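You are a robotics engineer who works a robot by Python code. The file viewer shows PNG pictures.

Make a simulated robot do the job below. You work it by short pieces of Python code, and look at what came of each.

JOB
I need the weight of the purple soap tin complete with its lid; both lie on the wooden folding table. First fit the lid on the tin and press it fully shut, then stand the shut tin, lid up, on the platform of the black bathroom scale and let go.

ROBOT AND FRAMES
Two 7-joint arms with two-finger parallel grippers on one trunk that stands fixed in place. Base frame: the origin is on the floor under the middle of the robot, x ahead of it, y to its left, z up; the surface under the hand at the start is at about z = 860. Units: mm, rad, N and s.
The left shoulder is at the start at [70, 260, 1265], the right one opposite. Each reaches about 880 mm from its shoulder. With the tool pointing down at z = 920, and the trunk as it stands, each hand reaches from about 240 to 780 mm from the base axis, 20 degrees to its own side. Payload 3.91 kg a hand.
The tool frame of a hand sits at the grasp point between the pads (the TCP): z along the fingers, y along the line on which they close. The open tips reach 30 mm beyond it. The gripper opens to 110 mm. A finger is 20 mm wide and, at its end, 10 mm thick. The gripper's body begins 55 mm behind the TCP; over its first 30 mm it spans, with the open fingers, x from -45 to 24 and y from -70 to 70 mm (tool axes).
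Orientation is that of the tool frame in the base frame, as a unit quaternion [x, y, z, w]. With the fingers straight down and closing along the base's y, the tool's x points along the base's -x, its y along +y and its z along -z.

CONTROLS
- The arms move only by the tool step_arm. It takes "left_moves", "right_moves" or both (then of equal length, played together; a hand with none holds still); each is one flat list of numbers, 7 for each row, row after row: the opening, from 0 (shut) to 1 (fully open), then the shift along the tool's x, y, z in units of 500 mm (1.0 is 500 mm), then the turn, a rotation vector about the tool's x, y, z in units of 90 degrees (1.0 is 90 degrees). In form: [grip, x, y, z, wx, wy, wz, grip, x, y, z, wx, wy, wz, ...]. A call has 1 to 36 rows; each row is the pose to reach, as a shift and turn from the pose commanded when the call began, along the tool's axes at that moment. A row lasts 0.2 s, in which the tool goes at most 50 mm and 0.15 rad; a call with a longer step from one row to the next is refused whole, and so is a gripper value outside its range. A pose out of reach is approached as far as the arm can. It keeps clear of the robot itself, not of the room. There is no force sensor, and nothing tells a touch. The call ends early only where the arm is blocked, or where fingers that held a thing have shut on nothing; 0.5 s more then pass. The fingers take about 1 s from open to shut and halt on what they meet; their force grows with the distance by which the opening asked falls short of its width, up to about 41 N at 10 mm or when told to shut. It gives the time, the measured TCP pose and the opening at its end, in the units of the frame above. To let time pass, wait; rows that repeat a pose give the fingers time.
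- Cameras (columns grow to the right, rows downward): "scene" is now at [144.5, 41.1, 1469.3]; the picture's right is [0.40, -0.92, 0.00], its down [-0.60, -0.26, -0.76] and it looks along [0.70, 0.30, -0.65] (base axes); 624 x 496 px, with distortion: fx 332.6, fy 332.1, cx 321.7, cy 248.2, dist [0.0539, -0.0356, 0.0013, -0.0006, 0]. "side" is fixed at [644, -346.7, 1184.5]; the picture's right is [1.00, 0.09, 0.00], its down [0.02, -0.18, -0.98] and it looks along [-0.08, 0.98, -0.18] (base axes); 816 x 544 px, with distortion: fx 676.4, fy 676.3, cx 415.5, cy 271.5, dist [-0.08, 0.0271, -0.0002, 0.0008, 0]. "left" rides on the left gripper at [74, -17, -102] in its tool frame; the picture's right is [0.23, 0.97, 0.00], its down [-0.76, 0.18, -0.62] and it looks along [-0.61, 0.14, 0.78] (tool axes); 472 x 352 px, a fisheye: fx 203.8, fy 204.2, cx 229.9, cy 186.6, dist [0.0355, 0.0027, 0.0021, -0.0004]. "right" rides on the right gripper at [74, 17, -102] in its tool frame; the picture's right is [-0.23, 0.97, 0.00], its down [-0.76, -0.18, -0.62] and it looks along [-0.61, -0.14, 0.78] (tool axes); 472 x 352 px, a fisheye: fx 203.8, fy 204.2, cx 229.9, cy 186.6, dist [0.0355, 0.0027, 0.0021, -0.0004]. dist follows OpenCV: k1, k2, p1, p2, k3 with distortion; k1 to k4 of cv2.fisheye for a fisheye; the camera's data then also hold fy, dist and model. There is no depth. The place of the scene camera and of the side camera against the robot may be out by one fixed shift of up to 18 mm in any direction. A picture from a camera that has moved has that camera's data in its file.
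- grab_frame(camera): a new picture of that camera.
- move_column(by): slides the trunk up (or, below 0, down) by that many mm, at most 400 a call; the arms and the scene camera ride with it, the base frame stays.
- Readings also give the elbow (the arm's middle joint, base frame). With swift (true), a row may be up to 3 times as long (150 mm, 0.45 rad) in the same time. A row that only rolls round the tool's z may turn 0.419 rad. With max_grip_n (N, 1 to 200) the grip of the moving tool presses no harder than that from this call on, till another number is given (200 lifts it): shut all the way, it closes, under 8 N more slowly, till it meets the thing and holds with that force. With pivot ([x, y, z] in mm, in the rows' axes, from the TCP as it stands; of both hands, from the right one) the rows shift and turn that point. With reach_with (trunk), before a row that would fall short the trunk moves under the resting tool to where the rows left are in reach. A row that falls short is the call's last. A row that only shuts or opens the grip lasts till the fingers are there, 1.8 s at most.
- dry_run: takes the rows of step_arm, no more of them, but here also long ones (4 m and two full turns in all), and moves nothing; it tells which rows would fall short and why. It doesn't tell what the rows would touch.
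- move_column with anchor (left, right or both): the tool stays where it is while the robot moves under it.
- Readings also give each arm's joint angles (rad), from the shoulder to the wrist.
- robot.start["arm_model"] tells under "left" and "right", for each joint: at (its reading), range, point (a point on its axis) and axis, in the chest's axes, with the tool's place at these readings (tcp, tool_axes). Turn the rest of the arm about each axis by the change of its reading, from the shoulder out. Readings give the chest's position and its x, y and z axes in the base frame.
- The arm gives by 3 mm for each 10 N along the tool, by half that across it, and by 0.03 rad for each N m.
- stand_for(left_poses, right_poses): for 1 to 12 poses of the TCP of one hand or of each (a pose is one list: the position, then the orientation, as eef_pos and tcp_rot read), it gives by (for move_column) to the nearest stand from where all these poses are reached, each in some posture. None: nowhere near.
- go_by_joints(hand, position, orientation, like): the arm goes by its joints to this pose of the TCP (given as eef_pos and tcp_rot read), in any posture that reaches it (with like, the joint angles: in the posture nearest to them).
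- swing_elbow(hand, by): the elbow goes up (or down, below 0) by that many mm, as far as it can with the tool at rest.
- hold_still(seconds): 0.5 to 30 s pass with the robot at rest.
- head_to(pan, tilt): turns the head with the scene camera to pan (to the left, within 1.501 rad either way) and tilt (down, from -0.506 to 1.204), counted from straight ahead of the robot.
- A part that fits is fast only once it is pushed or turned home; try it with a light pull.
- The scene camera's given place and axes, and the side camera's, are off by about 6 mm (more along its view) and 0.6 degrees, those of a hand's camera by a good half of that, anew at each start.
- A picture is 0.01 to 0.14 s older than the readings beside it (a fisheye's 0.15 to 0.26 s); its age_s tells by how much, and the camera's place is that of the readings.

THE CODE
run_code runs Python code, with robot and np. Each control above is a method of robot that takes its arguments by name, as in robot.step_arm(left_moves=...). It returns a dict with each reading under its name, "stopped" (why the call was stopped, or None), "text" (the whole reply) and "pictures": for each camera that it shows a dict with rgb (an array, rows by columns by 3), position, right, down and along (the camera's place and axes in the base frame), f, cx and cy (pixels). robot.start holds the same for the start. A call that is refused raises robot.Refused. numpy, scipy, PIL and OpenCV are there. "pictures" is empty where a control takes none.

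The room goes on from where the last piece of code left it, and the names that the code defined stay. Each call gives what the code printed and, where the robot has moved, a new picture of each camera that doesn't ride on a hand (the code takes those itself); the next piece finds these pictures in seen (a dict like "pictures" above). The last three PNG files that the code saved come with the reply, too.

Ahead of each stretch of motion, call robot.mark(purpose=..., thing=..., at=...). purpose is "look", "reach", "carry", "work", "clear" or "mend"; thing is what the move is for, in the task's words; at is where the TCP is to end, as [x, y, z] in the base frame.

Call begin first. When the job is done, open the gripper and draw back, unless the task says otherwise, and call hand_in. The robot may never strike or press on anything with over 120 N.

Request:
begin()

```text
The code runs in /workdir/runs/start0.
time: 0.0
left_eef_pos: [447.8, 474.2, 1157.8]
left_tcp_rot: [0.0, 1.0, 0.0, 0.0]
left_finger_gap: 110.0
left_joint angles: [-0.492, 2.274, 0.424, 1.89, -1.187, 0.515, 2.316]
left_elbow: [216.2, 538.1, 1475.4]
right_eef_pos: [448.6, 84.2, 1138.9]
right_tcp_rot: [0.0, 1.0, 0.0, 0.001]
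right_finger_gap: 110.2
right_joint angles: [2.053, -0.208, -1.731, 1.494, -1.342, 0.489, -2.993]
right_elbow: [395.7, -152.1, 1428.1]
trunk travel left (down, up): [-775.0, 165.0]
chest position: [-0.6, 0.4, 1264.8]
chest axes: [[1.0, 0.0004, -0.0002], [-0.0004, 1.0, -0.0003], [0.0002, 0.0003, 1.0]]
head pan, tilt: [0.407, 0.71]
at 0 s; pictures: scene, side
```

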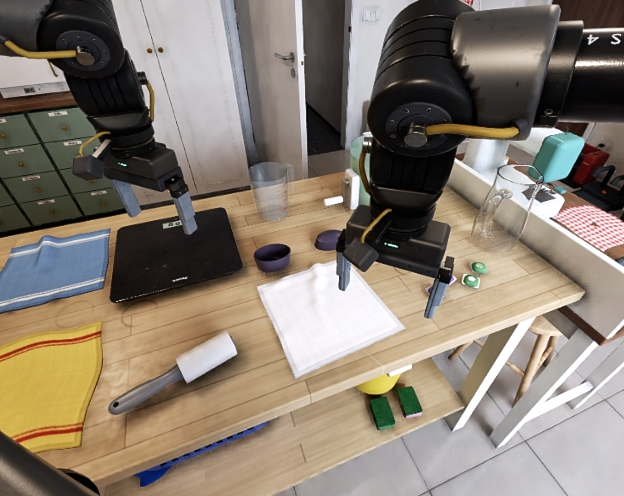

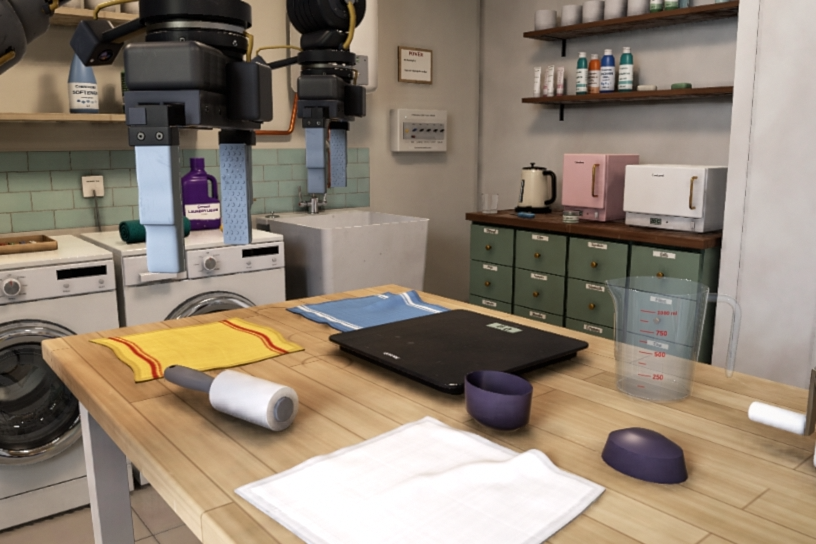

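```python
from PIL import Image
import cv2, json
print(robot.start.keys())
print(robot.start["arm_model"])
P={}
for c in ["scene","side","left","right"]:
    r=robot.grab_frame(camera=c)
    P[c]=r["pictures"][c]
    print(c,{k:(v if k!="rgb" else v.shape) for k,v in P[c].items()})
def crop(p,x0,y0,x1,y1,s,name):
    im=Image.fromarray(p["rgb"][y0:y1,x0:x1]).resize(((x1-x0)*s,(y1-y0)*s),Image.BICUBIC); im.save(name)
crop(P["side"],440,340,720,510,4,"a.png")
crop(P["scene"],235,210,365,290,8,"b.png")
Image.fromarray(np.hstack([P["left"]["rgb"],P["right"]["rgb"]])).resize((1888,704),Image.BICUBIC).save("c.png")
```

```text
dict_keys(['stopped', 'text', 'time', 'left_eef_pos', 'left_tcp_rot', 'left_finger_gap', 'left_joint angles', 'left_elbow', 'right_eef_pos', 'right_tcp_rot', 'right_finger_gap', 'right_joint angles', 'right_elbow', 'trunk travel left (down, up)', 'chest position', 'chest axes', 'head pan, tilt', 'pictures', 'arm_model'])
{'left': {'at': [-0.49253, 2.27504, 0.42394, 1.89072, -1.1863, 0.5154, 2.31605], 'range': [[-1.15192, 2.96706], [-0.40143, 2.56563], [-2.56563, 2.56563], [0.03491, 2.51327], [-1.46608, 1.46608], [-2.00713, 2.00713], [-3.00197, 3.00197]], 'point': [[69.8, 187.5, 0.1], [69.8, 259.8, 0.2], [104.5, 346.3, 64.9], [215.1, 539.9, 211.3], [420.7, 445.5, 150.9], [446.6, 473.6, 83.4], [446.6, 473.6, 28.4]], 'axis': [[0.0, -1.0, -0.0003], [0.8812, 0.0001, -0.4727], [-0.3061, -0.762, -0.5707], [0.0341, 0.5903, -0.8064], [-0.5897, -0.6396, -0.4931], [-0.7352, 0.6778, 0.0001], [-0.0002, -0.0003, 1.0]], 'slides': [False, False, False, False, False, False, False], 'tcp': [446.6, 473.6, -106.6], 'tool_axes': [[-1.0, -0.0005, -0.0002], [-0.0005, 1.0, 0.0003], [0.0002, 0.0003, -1.0]]}, 'right': {'at': [2.05251, -0.20735, -1.73084, 1.49418, -1.34268, 0.48939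, -2.99307], 'range': [[-1.15192, 2.96706], [-0.40143, 2.56563], [-2.56563, 2.56563], [0.03491, 2.51327], [-1.46608, 1.46608], [-2.00713, 2.00713], [-3.00197, 3.00197]], 'point': [[69.8, -188.1, 0.0], [69.8, -260.5, 0.0], [168.2, -237.1, 51.5], [394.6, -152.7, 164.3], [412.5, 78.6, 132.6], [448.6, 84.0, 64.1], [448.6, 84.0, 9.1]], 'axis': [[0.0, -1.0, -0.0003], [0.4634, 0.0002, -0.8861], [0.8672, 0.2057, 0.4536], [-0.4866, 0.1558, 0.8596], [0.8727, 0.1312, 0.4702], [-0.1485, 0.9889, -0.0002], [0.0001, -0.0002, -1.0]], 'slides': [False, False, False, False, False, False, False], 'tcp': [448.6, 84.0, -125.9], 'tool_axes': [[-1.0, -0.0007, -0.0001], [-0.0007, 1.0, -0.0002], [0.0001, -0.0002, -1.0]]}}
scene {'position': array([ 144.5,   41.1, 1469.3]), 'right': array([ 3.964e-01, -9.181e-01,  2.000e-04]), 'down': array([-0.5988, -0.2587, -0.7579]), 'along': array([ 0.6959,  0.3004, -0.6523]), 'f': 332.6, 'cx': 321.7, 'cy': 248.2, 'fy': 332.1, 'dist': array([ 0.0539, -0.0356,  0.0013, -0.0006,  0.    ]), 'model': 'radial', 'age_s': 0.034, 'rgb': (496, 624, 3)}
side {'position': array([ 644. , -346.7, 1184.5]), 'right': array([0.9963, 0.0859, 0.    ]), 'down': array([ 0.0155, -0.1794, -0.9836]), 'along': array([-0.0845,  0.98  , -0.1801]), 'f': 676.4, 'cx': 415.5, 'cy': 271.5, 'fy': 676.3, 'dist': array([-0.08  ,  0.0271, -0.0002,  0.0008,  0.    ]), 'model': 'radial', 'age_s': 0.048, 'rgb': (544, 816, 3)}
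left {'position': array([ 371.7,  457.3, 1259.8]), 'right': array([-2.280e-01,  9.736e-01,  1.000e-04]), 'down': array([0.7603, 0.178 , 0.6247]), 'along': array([ 0.6082,  0.1425, -0.781 ]), 'f': 203.8, 'cx': 229.9, 'cy': 186.6, 'fy': 204.2, 'dist': array([ 0.0355,  0.0027,  0.0021, -0.0004]), 'model': 'fisheye', 'age_s': 0.192, 'rgb': (352, 472, 3)}
right {'position': array([ 375. ,  101.7, 1240.4]), 'right': array([ 2.248e-01,  9.744e-01, -8.000e-04]), 'down': array([ 0.7627, -0.1755,  0.6225]), 'along': array([ 0.6064, -0.1404, -0.7827]), 'f': 203.8, 'cx': 229.9, 'cy': 186.6, 'fy': 204.2, 'dist': array([ 0.0355,  0.0027,  0.0021, -0.0004]), 'model': 'fisheye', 'age_s': 0.2, 'rgb': (352, 472, 3)}
at 0 s; pictures: a.png, b.png, c.png
```

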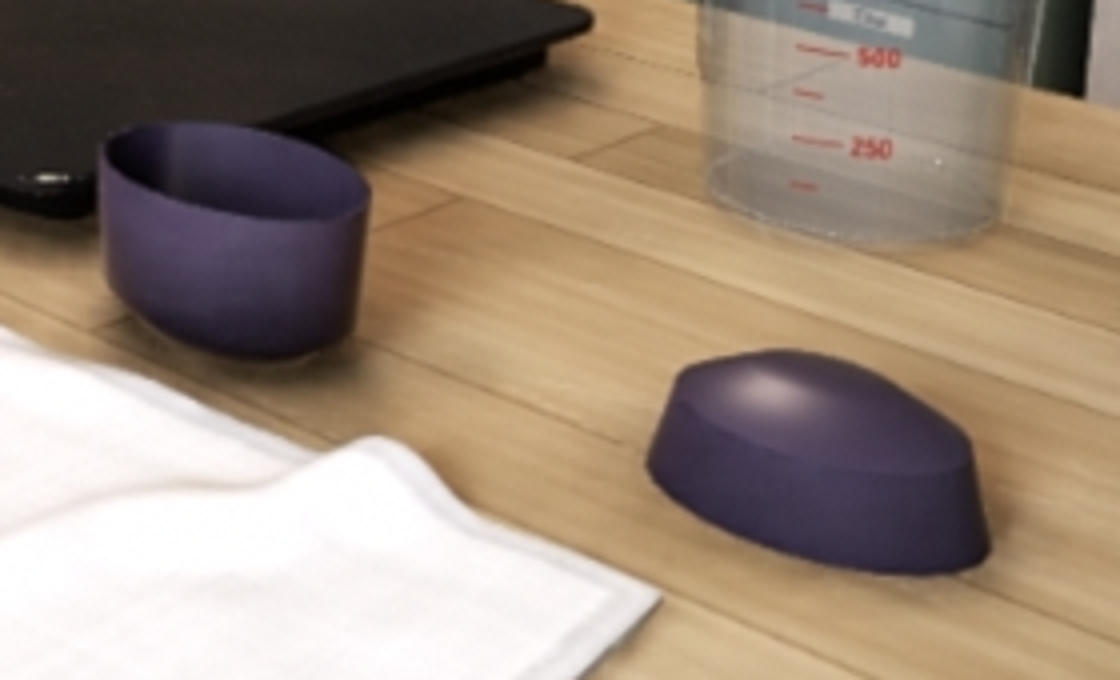

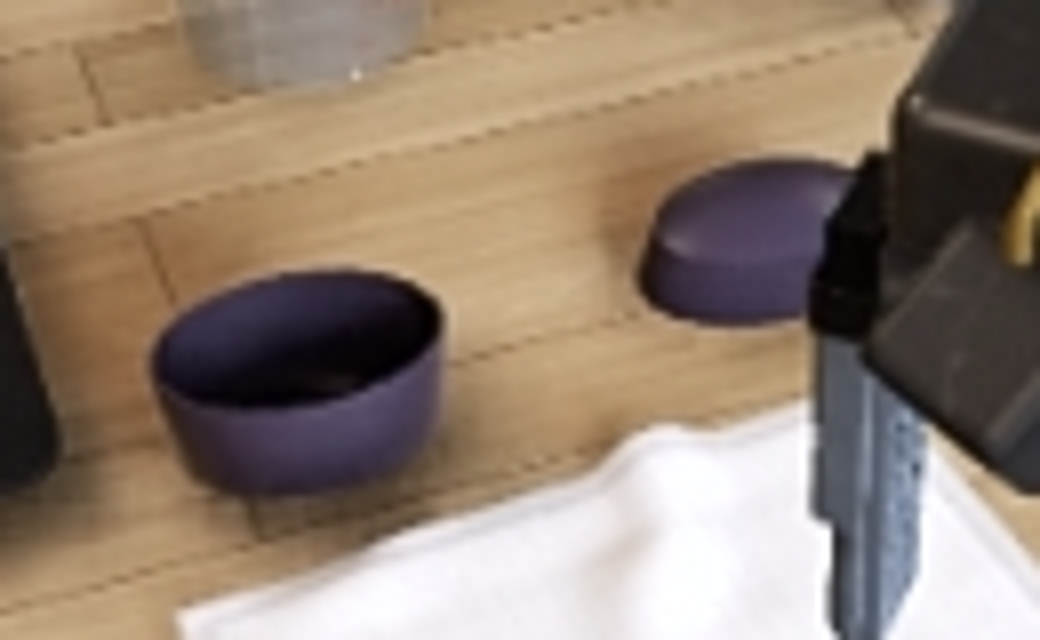

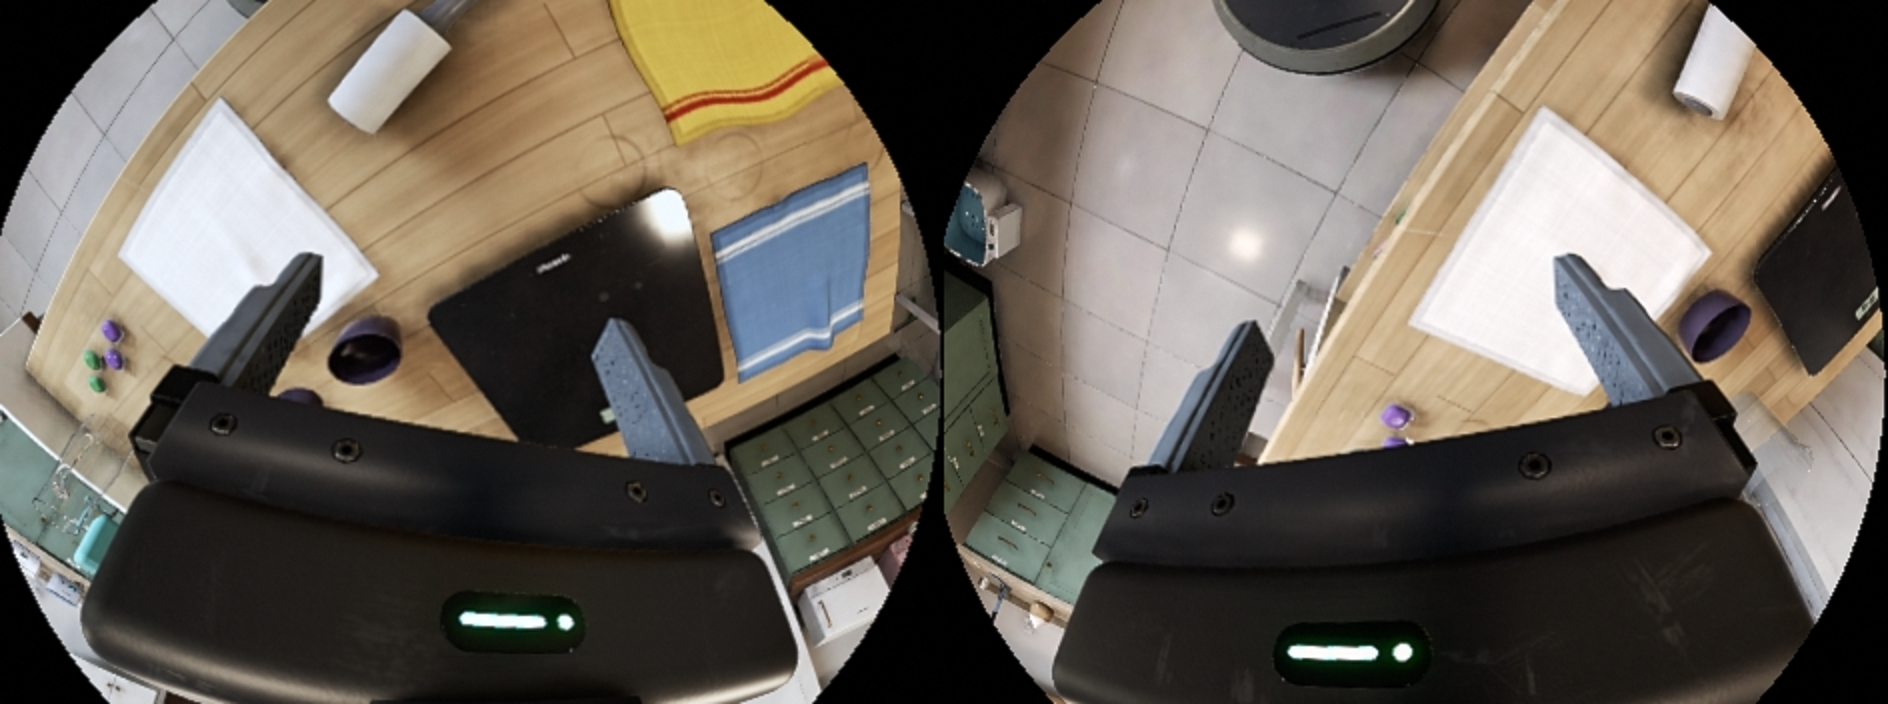

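```python
from scipy.spatial.transform import Rotation as Rot
from scipy.optimize import least_squares
def Kof(p): return np.array([[p["f"],0,p["cx"]],[0,p["fy"],p["cy"]],[0,0,1.]])
def Rof(p):
    R=np.array([p["right"],p["down"],p["along"]],float)
    u,s,vt=np.linalg.svd(R); return u@vt
def proj(p,X):
    X=np.atleast_2d(np.array(X,float)); Xc=(X-p["position"])@Rof(p).T
    d=p["dist"]
    if p["model"]=="fisheye":
        r=np.hypot(Xc[:,0],Xc[:,1]); th=np.arctan2(r,Xc[:,2])
        td=th*(1+d[0]*th**2+d[1]*th**4+d[2]*th**6+d[3]*th**8)
        x=Xc[:,0]/np.maximum(r,1e-9)*td; y=Xc[:,1]/np.maximum(r,1e-9)*td
    else:
        a=Xc[:,0]/Xc[:,2]; b=Xc[:,1]/Xc[:,2]; r2=a*a+b*b
        k=1+d[0]*r2+d[1]*r2**2+d[4]*r2**3
        x=a*k+2*d[2]*a*b+d[3]*(r2+2*a*a); y=b*k+d[2]*(r2+2*b*b)+2*d[3]*a*b
    return np.c_[p["f"]*x+p["cx"],p["fy"]*y+p["cy"]]
def ray(p,uv):
    uv=np.array(uv,float).reshape(-1,1,2)
    if p["model"]=="fisheye": n=cv2.fisheye.undistortPoints(uv,Kof(p),np.array(p["dist"],float))
    else: n=cv2.undistortPoints(uv,Kof(p),np.array(p["dist"],float))
    n=n.reshape(-1,2); d=np.c_[n,np.ones(len(n))]@Rof(p)
    return d/np.linalg.norm(d,axis=1)[:,None]
def onz(p,uv,z):
    d=ray(p,uv); t=(z-p["position"][2])/d[:,2]; return p["position"]+d*t[:,None]
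def tri(obs):
    A=np.zeros((3,3));b=np.zeros(3)
    for p,uv in obs:
        d=ray(p,uv)[0]; M=np.eye(3)-np.outer(d,d); A+=M;b+=M@p["position"]
    X=np.linalg.solve(A,b)
    return X,[np.round(proj(p,X)[0]-uv,1) for p,uv in obs]
np.set_printoptions(precision=2,suppress=True,linewidth=150)
S,D,L,R_=P["scene"],P["side"],P["left"],P["right"]
# cloth corners
print(tri([(S,(257.5,286.5)),(D,(428,417)),(L,(189,136)),(R_,(384,127))]))
print(tri([(S,(295.5,378)),(D,(235,491)),(L,(110.5,49)),(R_,(299.5,53.5))]))
print(tri([(S,(405,328)),(L,(59.5,128)),(R_,(232.5,161))]))
print(tri([(L,(189,136)),(R_,(384,127))]),tri([(L,(110.5,49)),(R_,(299.5,53.5))]),tri([(L,(59.5,128)),(R_,(232.5,161))]))
print("tin rim",tri([(S,(272,251.8)),(D,(498.5,382.3))]))
print("lid",tri([(S,(330,237)),(D,(646,444))]))
for nm,p in (("S",S),("D",D)):
    for h in ("left","right"):
        t=np.array(robot.start[h+"_eef_pos"])
        print(nm,h,proj(p,[t+[0,-60,-30],t+[0,60,-30]]))
def up(p,s): return Image.fromarray(p["rgb"]).resize((p["rgb"].shape[1]*s,p["rgb"].shape[0]*s),Image.BICUBIC)
up(S,3).save("a.png"); up(D,2).save("b.png")
```

```text
(array([582.94, 412.04, 864.07]), [array([-4.5,  2.9]), array([-8.8,  3.3]), array([-1.6,  7. ]), array([-1.7,  2.8])])
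(array([413.35, 221.83, 860.86]), [array([-5.1,  3.3]), array([-9.3,  3.7]), array([-2.7,  4.6]), array([1.6, 3.9])])
(array([610.71,  52.04, 852.67]), [array([-3.2,  5.1]), array([-1.3,  3.1]), array([-0.4,  1.9])])
(array([570.08, 413.09, 865.82]), [array([-0.5,  2.2]), array([-0.2, -2.1])]) (array([405.63, 222.47, 851.96]), [array([-0.1,  0.5]), array([-0.1, -0.6])]) (array([606.09,  53.69, 848.11]), [array([-0.2,  0.9]), array([-0.2, -1. ])])
tin rim (array([674.98, 406.56, 915.42]), [array([ 0. , -0.6]), array([-0.8,  1. ])])
lid (array([821.91, 308.02, 887.33]), [array([ 0.1, -0.8]), array([-1.3,  1.7])])
S left [[185.05 236.43]
 [128.83 219.19]]
S right [[424.82 320.54]
 [339.71 293.04]]
D left [[301.98 198.39]
 [324.72 191.69]]
D right [[139.6  279.6 ]
 [215.27 249.51]]
at 0 s; pictures: a.png, b.png
```

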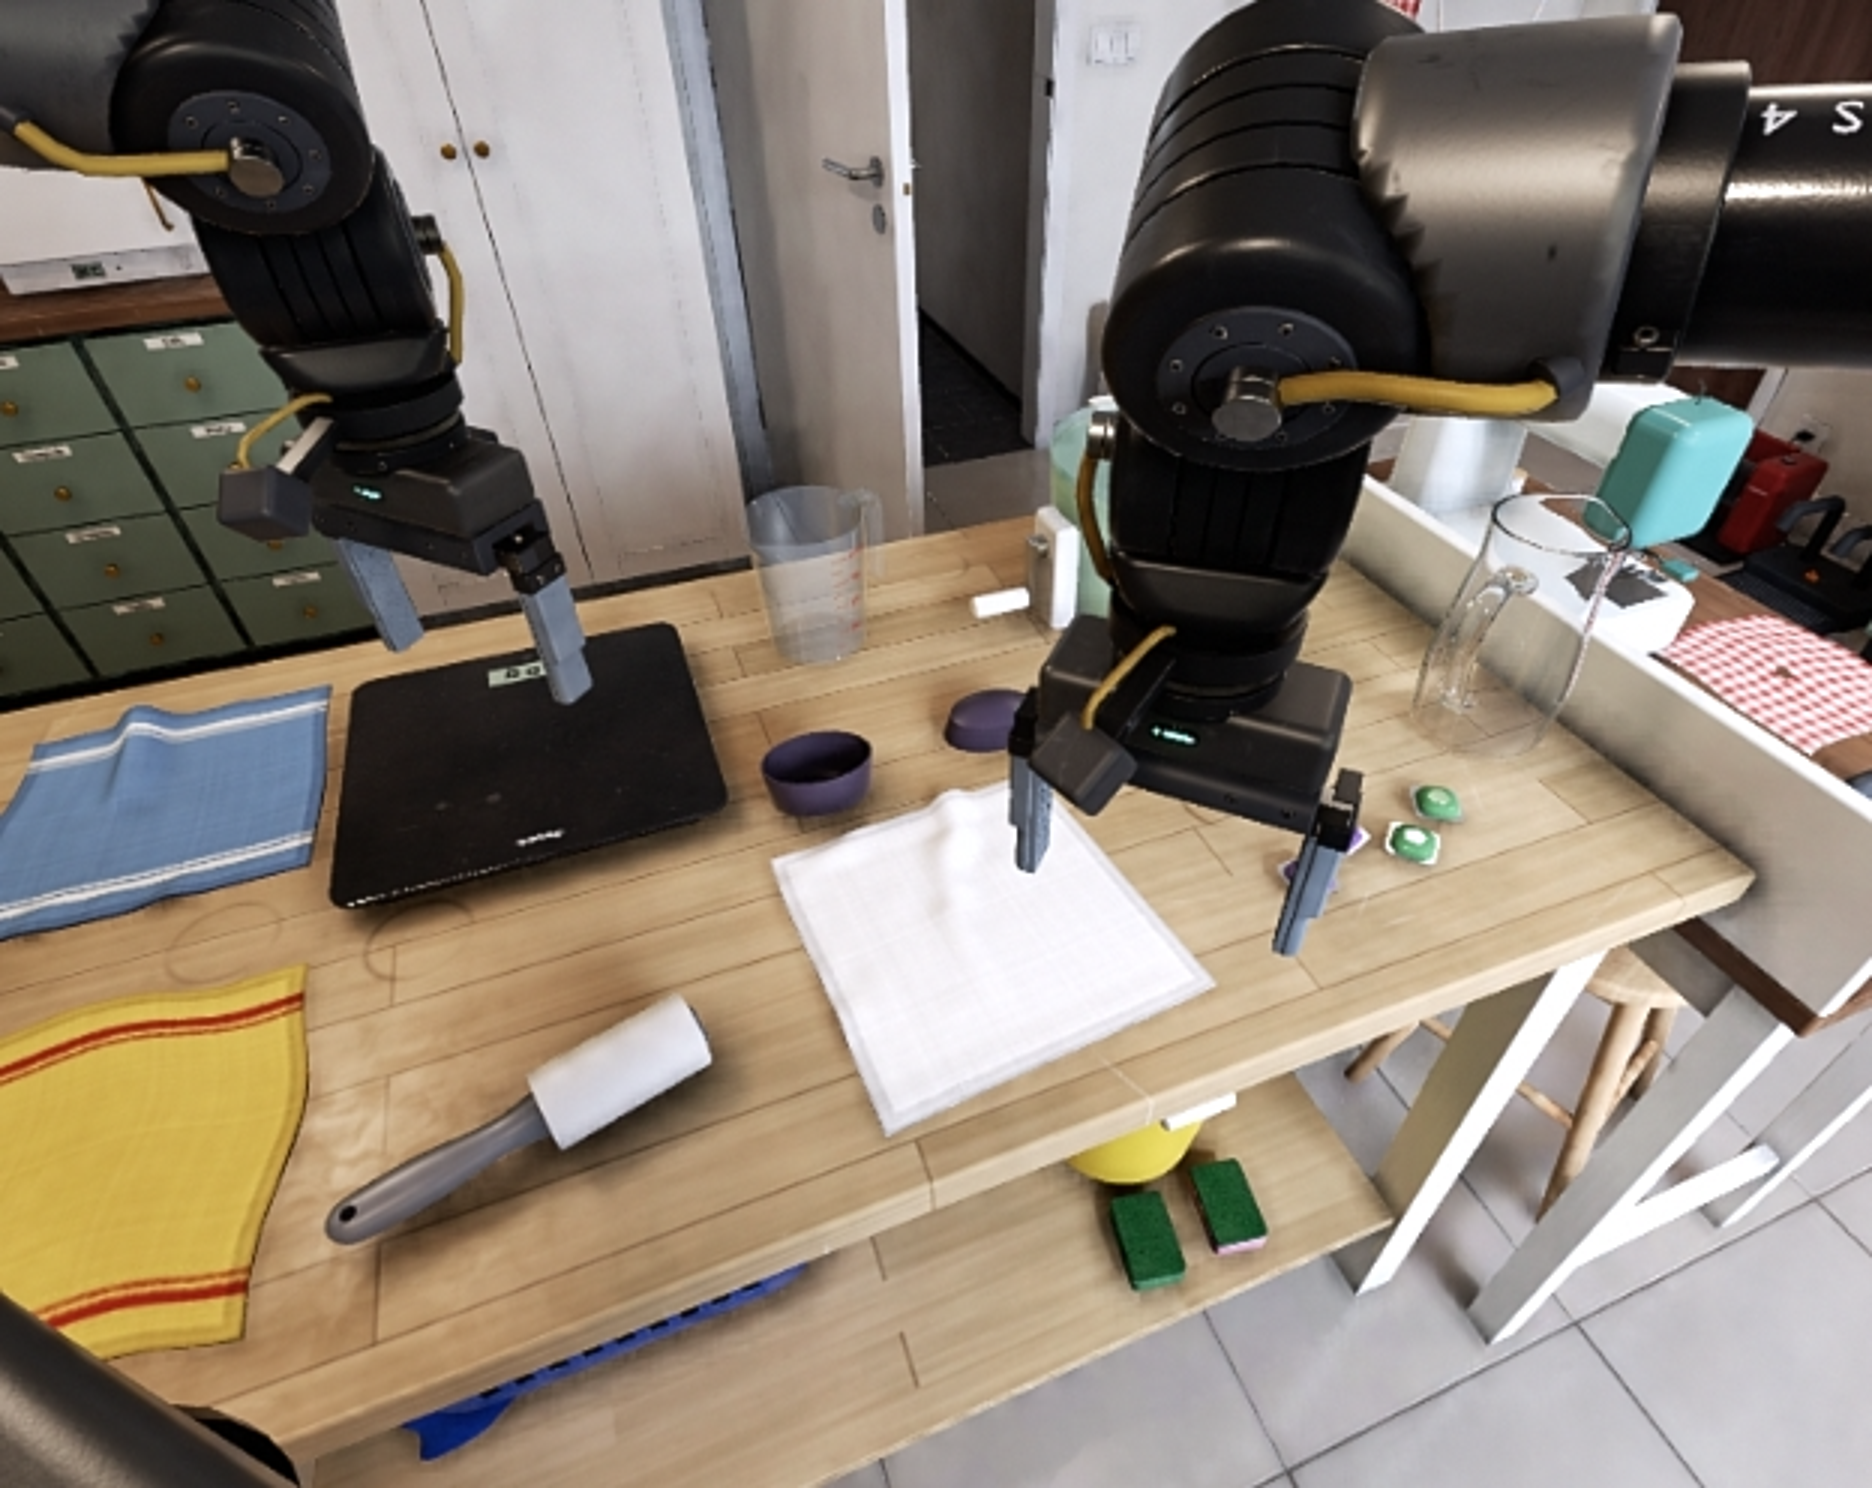

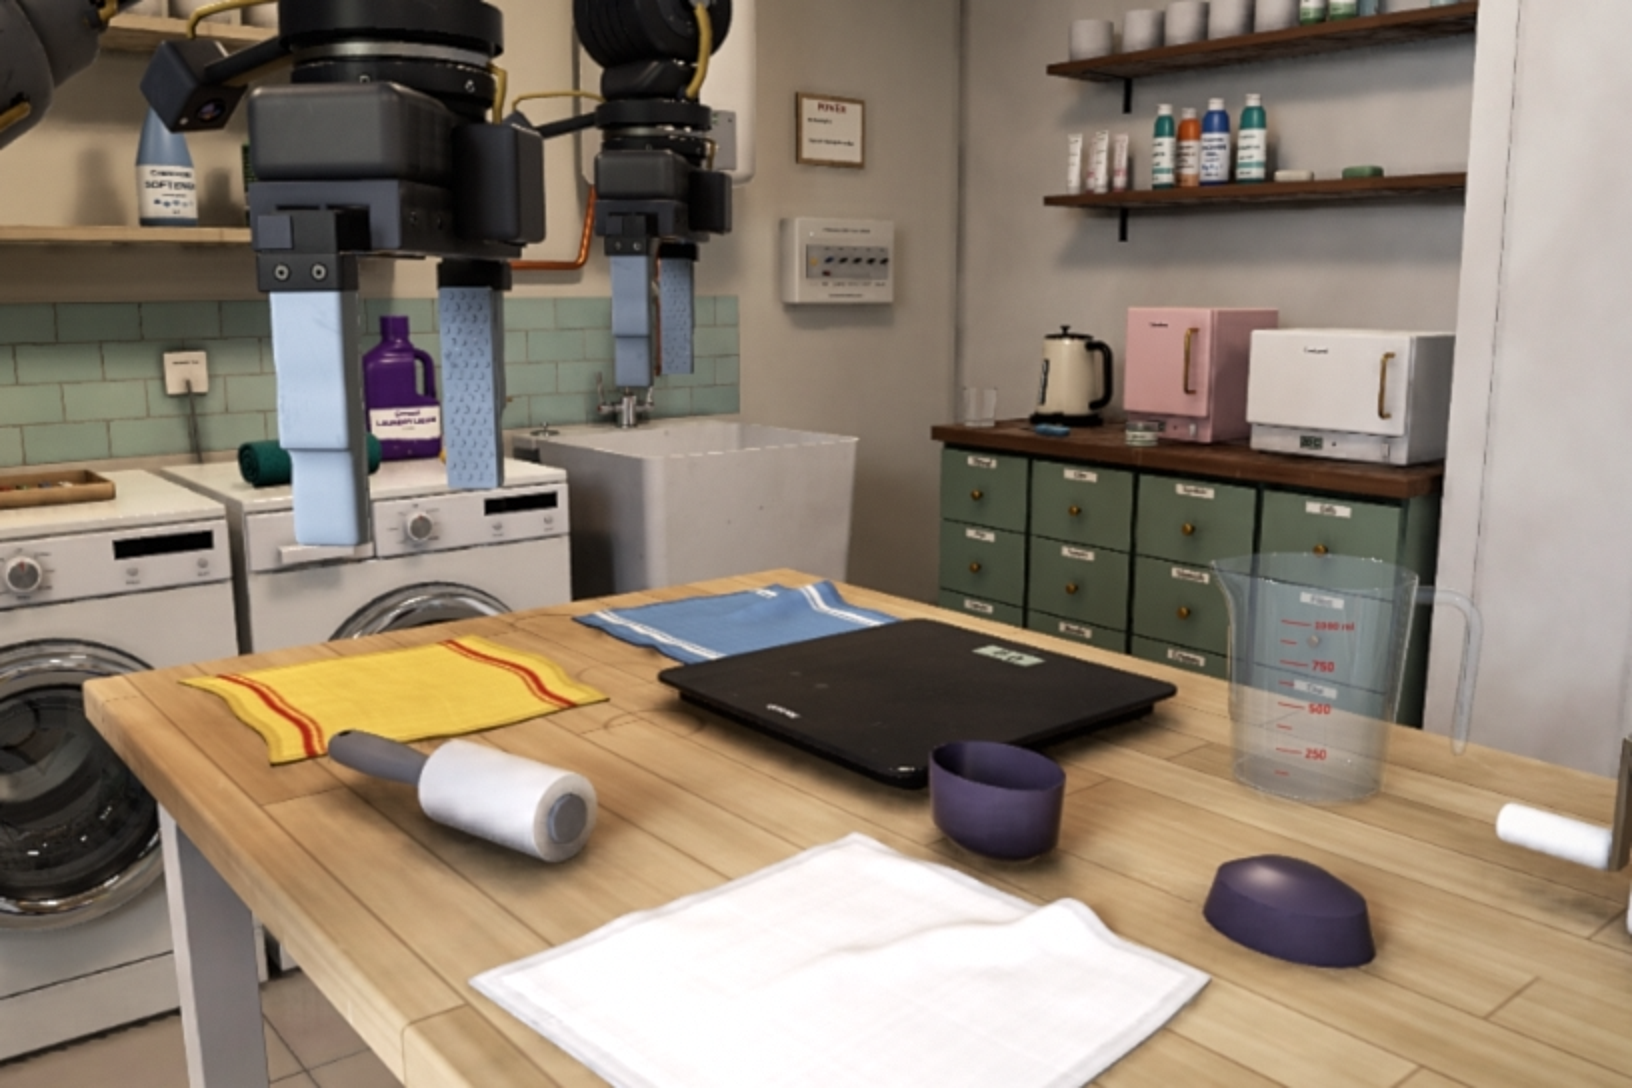

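```python
up(L,4).save("a.png"); up(R_,4).save("b.png")
```

```text
at 0 s; pictures: a.png, b.png
```

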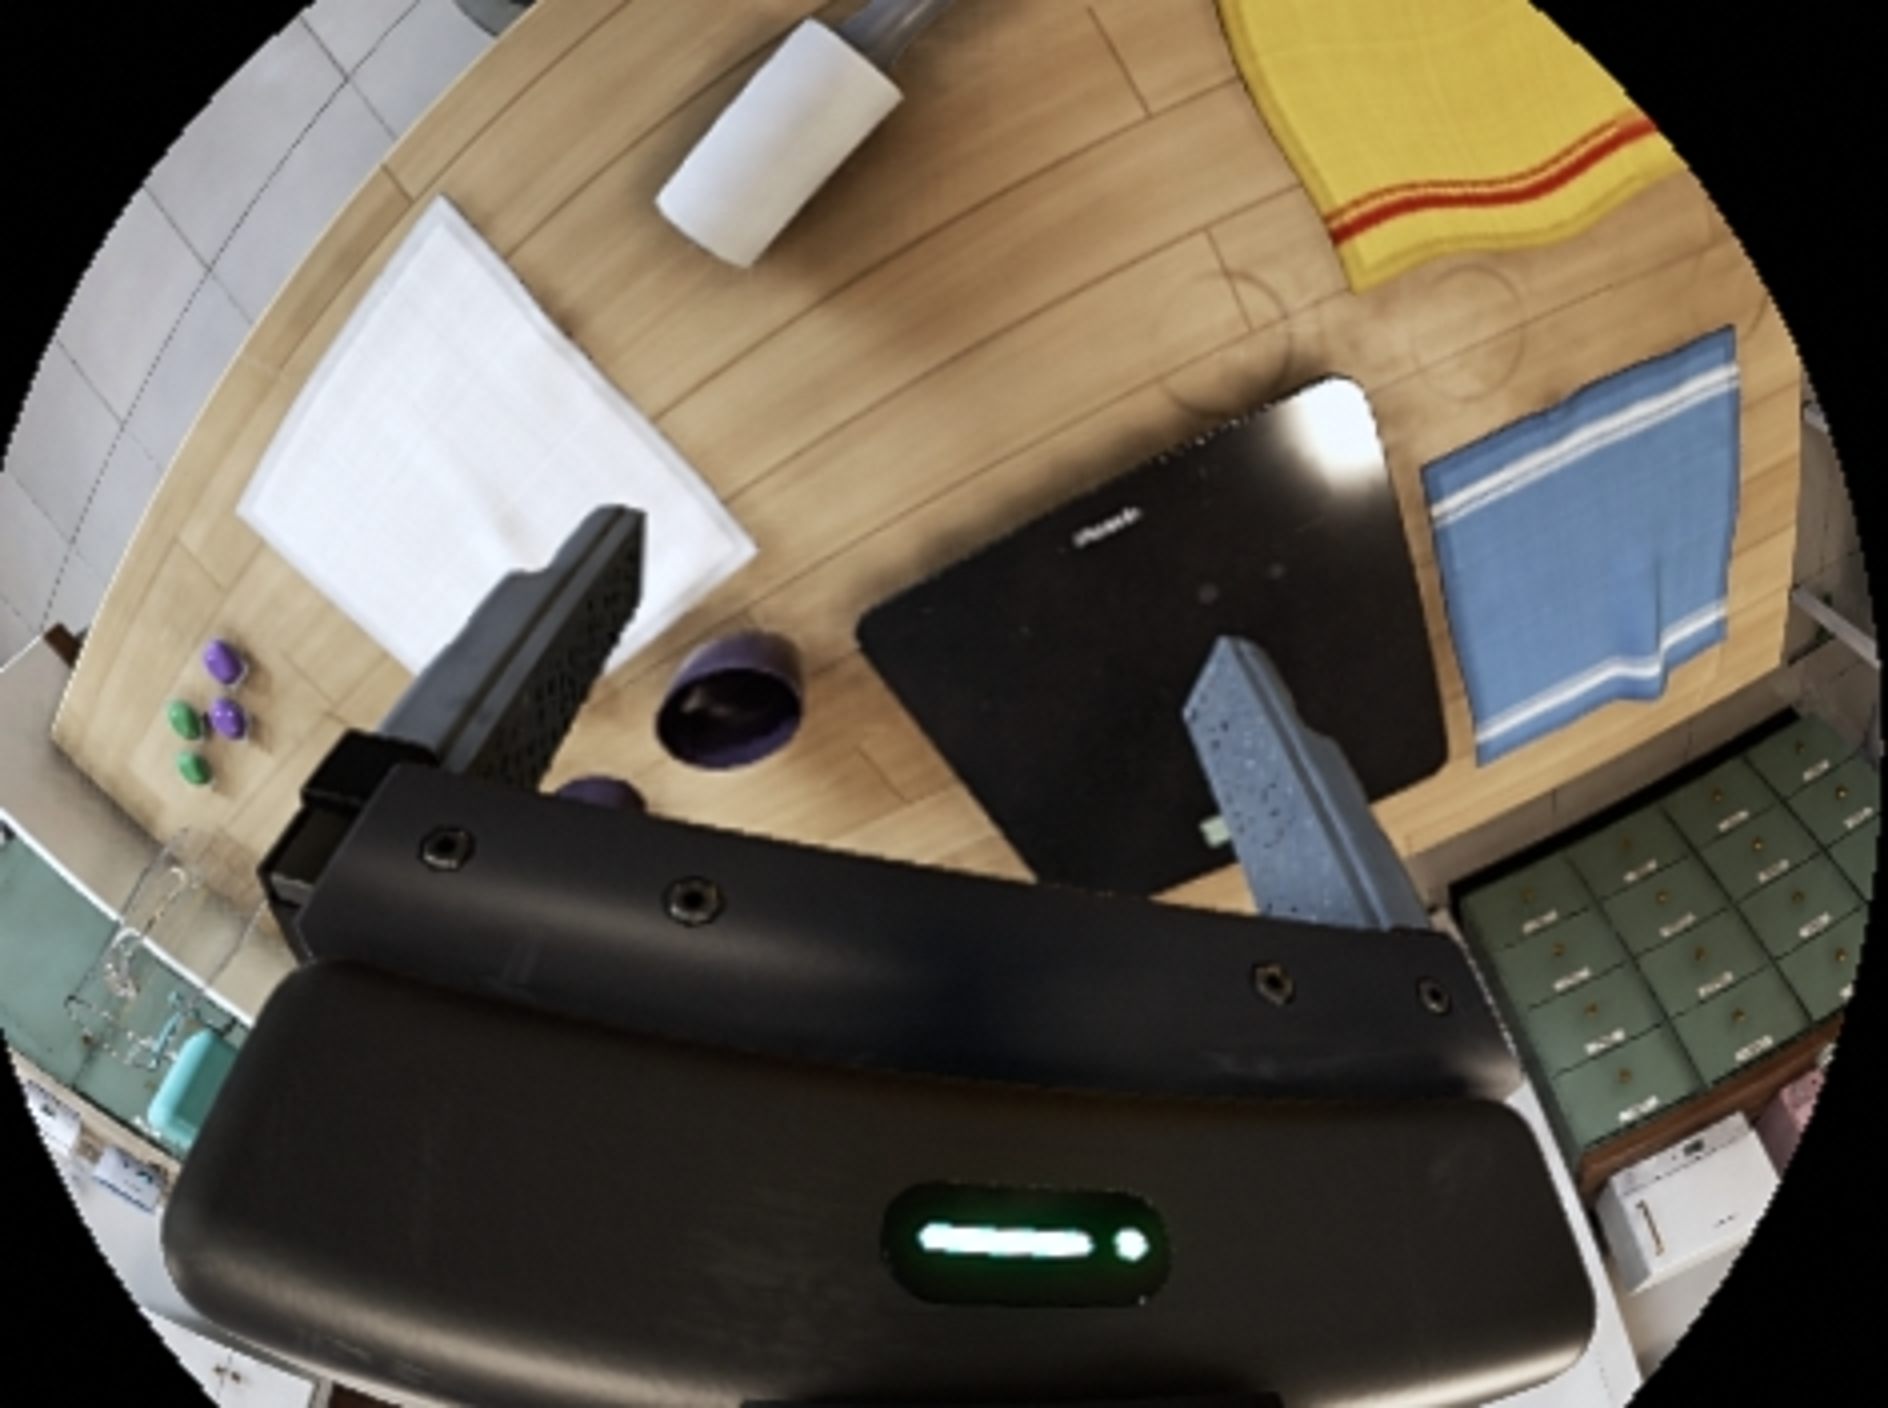

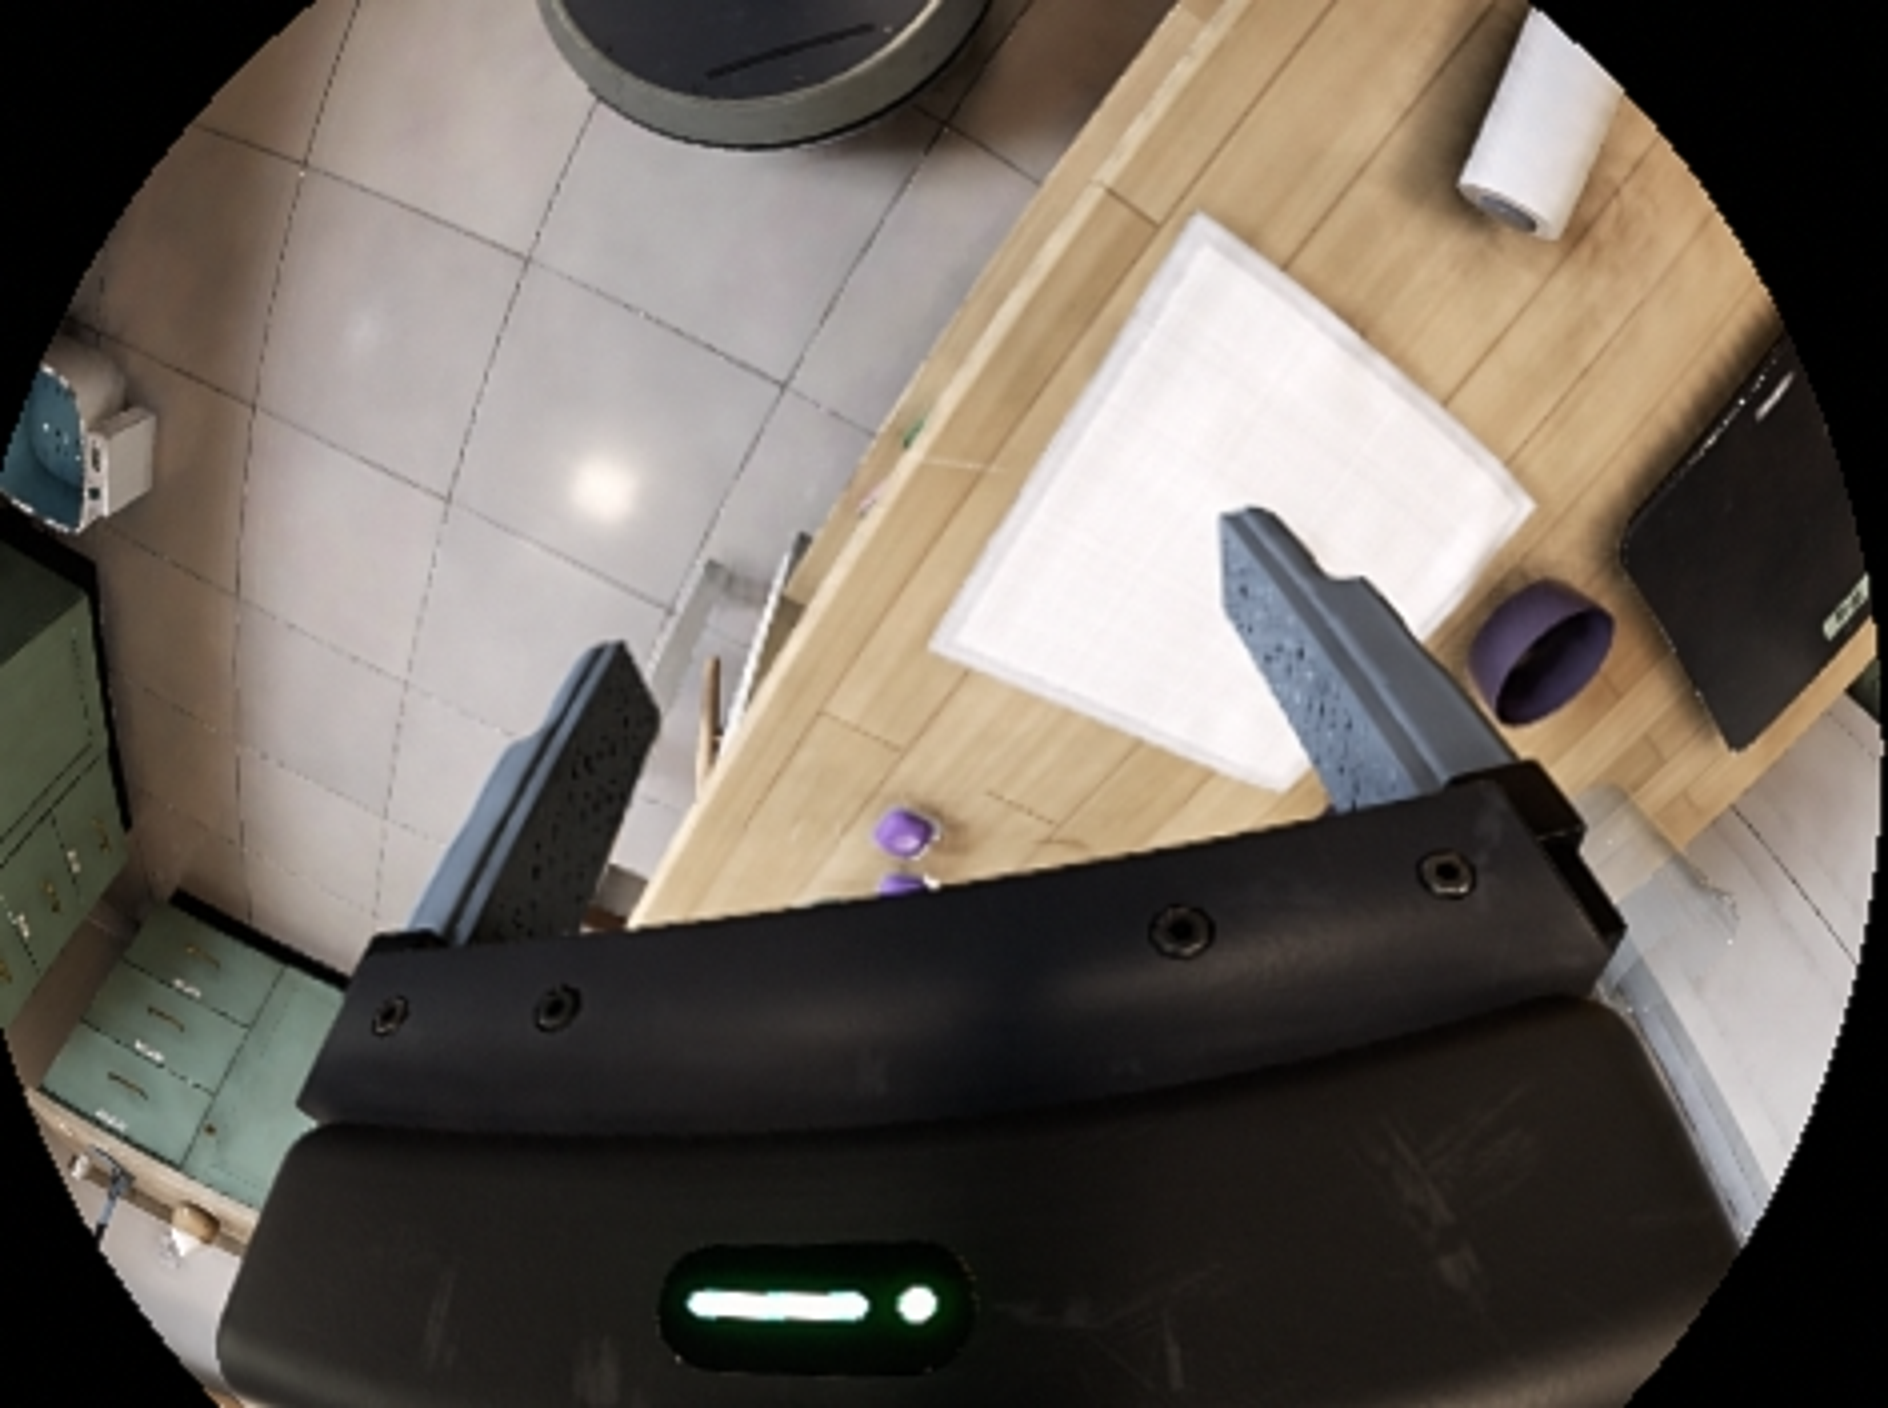

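```python
def px(u,v,s): return ((u+.5)/s-.5,(v+.5)/s-.5)
sc={"S":3,"D":2,"L":4,"R":4}
cams0={"S":S,"D":D,"L":L,"R":R_}
# name: (height above table or None, obs)
feat={
"w1":(1,{"S":(771,859),"D":(855,832),"L":(759,550),"R":(1537,506)}),
"w2":(1,{"S":(888,1137),"D":(468,982),"L":(441,193),"R":(1198,210)}),
"w3":(1,{"S":(1216,986),"L":(236,513),"R":(928,649)}),
"y1":(1,{"S":(306,964),"D":(609,699),"L":(1356,294)}),
"y2":(1,{"S":(243,1339),"D":(272,765)}),
"b1":(1,{"S":(311,864),"L":(1422,466)}),
"b2":(1,{"S":(332,685),"L":(1478,768)}),
"b3":(1,{"D":(572,618),"L":(1734,323)}),
"b4":(1,{"D":(829,581),"L":(1725,639)}),
"logo":(None,{"S":(540,838),"D":(783,711),"L":(1107,527),"R":(1775,397)}),
"disp":(None,{"S":(522,673),"D":(1008,656)}),
"j1":(0,{"S":(918,1144),"L":(412,199),"R":(1158,222)}),
"j2":(0,{"S":(1298,958),"L":(222,588),"R":(903,750)}),
"j3":(0,{"S":(394,1003),"L":(1210,229)}),
"tc":(-2,{"S":(1755,877),"L":(50,738)}),
}
del feat["b4"]
tL=np.array(robot.start["left_eef_pos"]);tR=np.array(robot.start["right_eef_pos"])
known=[("S",tL+[0,-60,-30],(570,694)),("S",tL+[0,60,-30],(403,640)),("S",tR+[0,60,-30],(1031,861)),("S",tR+[0,-60,-30],(1288,943)),
("D",tR+[0,-60,-30],(332,545)),("D",tR+[0,57,-30],(476,488)),("D",tL+[0,-60,-30],(633,386)),("D",tL+[0,57,-30],(678,374)),
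("L",tL+[-10,-55,-30],(645,510)),("L",tL+[10,-55,-30],(639,604)),("L",tL+[-10,55,-30],(1221,635)),("L",tL+[10,55,-30],(1182,712)),
("R",tR+[-10,55,-30],(1219,514)),("R",tR+[10,55,-30],(1224,610)),("R",tR+[-10,-55,-30],(622,640)),("R",tR+[10,-55,-30],(661,716))]
for c,X,uv in known: print(c,proj(cams0[c],X)[0]-px(*uv,sc[c]))
def adj(p,d):
    q=dict(p); Rm=Rot.from_rotvec(d[3:6]).as_matrix()
    q["position"]=p["position"]+d[:3]
    for k in("right","down","along"): q[k]=Rm@p[k]
    return q
names=list(feat)
X0=np.array([tri([(cams0[c],px(*uv,sc[c])) for c,uv in feat[n][1].items()])[0] for n in names])
def res(x,show=False):
    cs={c:adj(cams0[c],x[6*i:6*i+6]) for i,c in enumerate("SDLR")}
    sh=x[24:27]; zt=x[27]; X=x[28:].reshape(-1,3); r=[]
    for n,Xi in zip(names,X):
        h,o=feat[n]
        for c,uv in o.items():
            e=proj(cs[c],Xi)[0]-px(*uv,sc[c]); r+=list(e/0.5)
            if show: print(n,c,e,Xi)
        if h is not None: r.append((Xi[2]-zt-h)/1.)
    for c,Xk,uv in known:
        e=proj(cs[c],Xk)[0]-px(*uv,sc[c]); r+=list(e/1.0)
        if show: print("k",c,e)
    r+=list((x[0:3]-sh)/5)+list((x[6:9]-sh)/5)+list(sh/10)+list(x[12:15]/2.5)+list(x[18:21]/2.5)
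    r+=list(x[3:6]/.008)+list(x[9:12]/.008)+list(x[15:18]/.005)+list(x[21:24]/.005)+[(zt-860)/8]
    return np.array(r)
x0=np.r_[np.zeros(27),860,X0.ravel()]
so=least_squares(res,x0,x_scale="jac",loss="soft_l1"); res(so.x,True)
np.set_printoptions(precision=4); print(so.x[:24].reshape(4,6),so.x[24:28]); np.set_printoptions(precision=2)
dcam={c:so.x[6*i:6*i+6] for i,c in enumerate("SDLR")}
C={c:adj(cams0[c],dcam[c]) for c in "SDLR"}; ZT=so.x[27]
```

```text
S [-4.62  5.43]
S [-5.17  6.19]
S [-3.62  6.37]
S [-4.18  6.54]
D [-26.15   7.35]
D [-23.96   6.34]
D [-14.27   5.64]
D [-14.52   5.09]
L [-3.55  5.16]
L [-3.03  5.1 ]
L [-4.96  3.45]
L [-4.91  3.95]
R [-2.83  2.21]
R [-3.05  2.07]
R [2.42 0.4 ]
R [2.46 1.47]
w1 S [0.1 0.7] [575.73 408.58 863.96]
w1 D [-0.03  0.24] [575.73 408.58 863.96]
w1 L [0.28 0.63] [575.73 408.58 863.96]
w1 R [ 0.02 -0.08] [575.73 408.58 863.96]
w2 S [-0.14  0.25] [406.56 216.38 860.54]
w2 D [ 0.33 -0.07] [406.56 216.38 860.54]
w2 L [-0.39 -0.11] [406.56 216.38 860.54]
w2 R [-0.07 -0.16] [406.56 216.38 860.54]
w3 S [ 0.3  -0.11] [603.66  51.14 860.83]
w3 L [ 0.1  -0.37] [603.66  51.14 860.83]
w3 R [0.21 0.03] [603.66  51.14 860.83]
y1 S [ 0.11 -0.02] [358.88 667.15 860.34]
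y1 D [ 0.03 -0.21] [358.88 667.15 860.34]
y1 L [ 0.04 -0.13] [358.88 667.15 860.34]
y2 S [-0.05 -0.03] [166.75 485.89 861.03]
y2 D [0.01 0.12] [166.75 485.89 861.03]
b1 S [-0.22  0.19] [429.67 746.7  860.88]
b1 L [-0.23  0.23] [429.67 746.7  860.88]
b2 S [ 0.32 -0.09] [608.43 927.48 860.77]
b2 L [ 0.4  -0.16] [608.43 927.48 860.77]
b3 D [-0.06  0.01] [254.6  924.2  860.78]
b3 L [-0.02  0.07] [254.6  924.2  860.78]
logo S [ 0.27 -0.07] [510.56 578.55 883.49]
logo D [-0.09 -0.  ] [510.56 578.55 883.49]
logo L [ 0.24 -0.08] [510.56 578.55 883.49]
logo R [-0.04  0.1 ] [510.56 578.55 883.49]
disp S [ 0.01 -0.21] [677.52 748.73 882.21]
disp D [-0.07  0.09] [677.52 748.73 882.21]
j1 S [-0.51  0.14] [410.45 197.97 859.4 ]
j1 L [-0.59  0.1 ] [410.45 197.97 859.4 ]
j1 R [0.04 0.16] [410.45 197.97 859.4 ]
j2 S [-4.43 -6.4 ] [667.51  14.16 858.93]
j2 L [-0.87  0.02] [667.51  14.16 858.93]
j2 R [-2.72 -0.13] [667.51  14.16 858.93]
j3 S [-0.66  0.13] [358.14 583.62 859.82]
j3 L [-0.52  0.35] [358.14 583.62 859.82]
tc S [ 0.1  -0.07] [ 881.26 -313.01  857.98]
tc L [ 0.46 -0.26] [ 881.26 -313.01  857.98]
k S [ 1.19 -0.45]
k S [1.09 0.51]
k S [ 0.97 -0.07]
k S [-0.06 -0.25]
k D [-0.04 -0.04]
k D [-2.6  -0.21]
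k D [1.46 0.06]
k D [-0.22 -0.26]
k L [ 0.38 -0.35]
k L [0.58 0.06]
k L [-0.02 -0.36]
k L [-0.24  0.51]
k R [-0.1  -0.39]
k R [-0.3   0.47]
k R [ 0.28 -0.67]
k R [0.8  1.06]
[[ -7.1065   1.3965  -1.2696  -0.0011   0.0085   0.0059]
 [-12.705   -1.7495  -1.3568  -0.0056  -0.0034   0.0069]
 [  3.7927  -0.2753   0.5012  -0.0146  -0.0038  -0.002 ]
 [  3.6734  -0.1271  -4.0599  -0.0036   0.0012  -0.0046]] [ -8.677   -0.1543  -1.1681 859.7719]
at 0 s; pictures: none, as the robot has not moved
```

```python
del feat["j2"]
names=list(feat)
X0=np.array([tri([(cams0[c],px(*uv,sc[c])) for c,uv in feat[n][1].items()])[0] for n in names])
so=least_squares(res,np.r_[np.zeros(27),860,X0.ravel()],x_scale="jac",loss="soft_l1")
dcam={c:so.x[6*i:6*i+6] for i,c in enumerate("SDLR")}
C={c:adj(cams0[c],dcam[c]) for c in "SDLR"}; ZT=so.x[27]; FX=dict(zip(names,so.x[28:].reshape(-1,3)))
print(np.round(so.x[:24].reshape(4,6)*[1,1,1,1000,1000,1000],1),ZT)
def avg(cam,n=6):
    ps=[robot.grab_frame(camera=cam)["pictures"][cam] for i in range(n)]
    p=dict(ps[0]); p["rgbf"]=np.mean([q["rgb"].astype(np.float32) for q in ps],0); p["rgb"]=np.round(p["rgbf"]).astype(np.uint8); return p
for c,n in zip("SDLR",["scene","side","left","right"]):
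    a=avg(n); C[c]["rgb"]=a["rgb"]; C[c]["rgbf"]=a["rgbf"]; cams0[c]["rgb"]=a["rgb"]; cams0[c]["rgbf"]=a["rgbf"]
from scipy.ndimage import map_coordinates
from scipy.spatial import ConvexHull
def ell(cx,cy,z,a,b,yaw,n=120,e=2.):
    t=np.linspace(0,2*np.pi,n,endpoint=False)
    x=a*np.sign(np.cos(t))*np.abs(np.cos(t))**(2/e);y=b*np.sign(np.sin(t))*np.abs(np.sin(t))**(2/e)
    return np.c_[cx+x*np.cos(yaw)-y*np.sin(yaw),cy+x*np.sin(yaw)+y*np.cos(yaw),np.full(n,z)]
def view(p,box,s,curves=(),pts=(),gamma=1):
    x0,y0,x1,y1=box
    im=p.get("rgbf",p["rgb"])[y0:y1,x0:x1].astype(np.float32)
    im=cv2.resize(im,None,fx=s,fy=s,interpolation=cv2.INTER_CUBIC)
    im=np.ascontiguousarray((255*(np.clip(im,0,255)/255)**gamma).astype(np.uint8))
    cols=[(255,0,0),(0,255,0),(0,255,255),(255,255,0),(255,0,255)]
    for i,cv in enumerate(curves):
        q=((np.array(cv)-[x0,y0]+.5)*s-.5)
        cv2.polylines(im,[np.round(q*16).astype(np.int32)],True,cols[i%5],1,cv2.LINE_AA,4)
    for i,pp in enumerate(pts):
        for q in ((np.array(pp).reshape(-1,2)-[x0,y0]+.5)*s-.5): cv2.circle(im,tuple(int(v) for v in np.round(q)),2,cols[i%5],-1)
    return im
def save(ims,name):
    h=max(i.shape[0] for i in ims)
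    Image.fromarray(np.hstack([np.pad(i,((0,h-i.shape[0]),(0,0),(0,0))) for i in ims])).save(name)
save([view(C["D"],(455,360,545,440),10,gamma=.6),view(C["D"],(595,415,695,495),10,gamma=.6)],"a.png")
save([view(C["S"],(248,235,298,280),12,gamma=.6),view(C["L"],(158,152,208,198),12,gamma=.6),view(C["R"],(360,138,410,186),12,gamma=.6)],"b.png")
```

```text
[[ -7.2   1.8   0.   -1.8  10.1   4.6]
 [-12.8  -1.5  -1.6  -5.5  -2.4   6.8]
 [  4.   -0.3   0.5 -14.5  -2.7  -2.1]
 [  3.7  -0.2  -4.2  -3.3   1.1  -3.2]] 860.0550214278527
at 0 s; pictures: a.png, b.png
```

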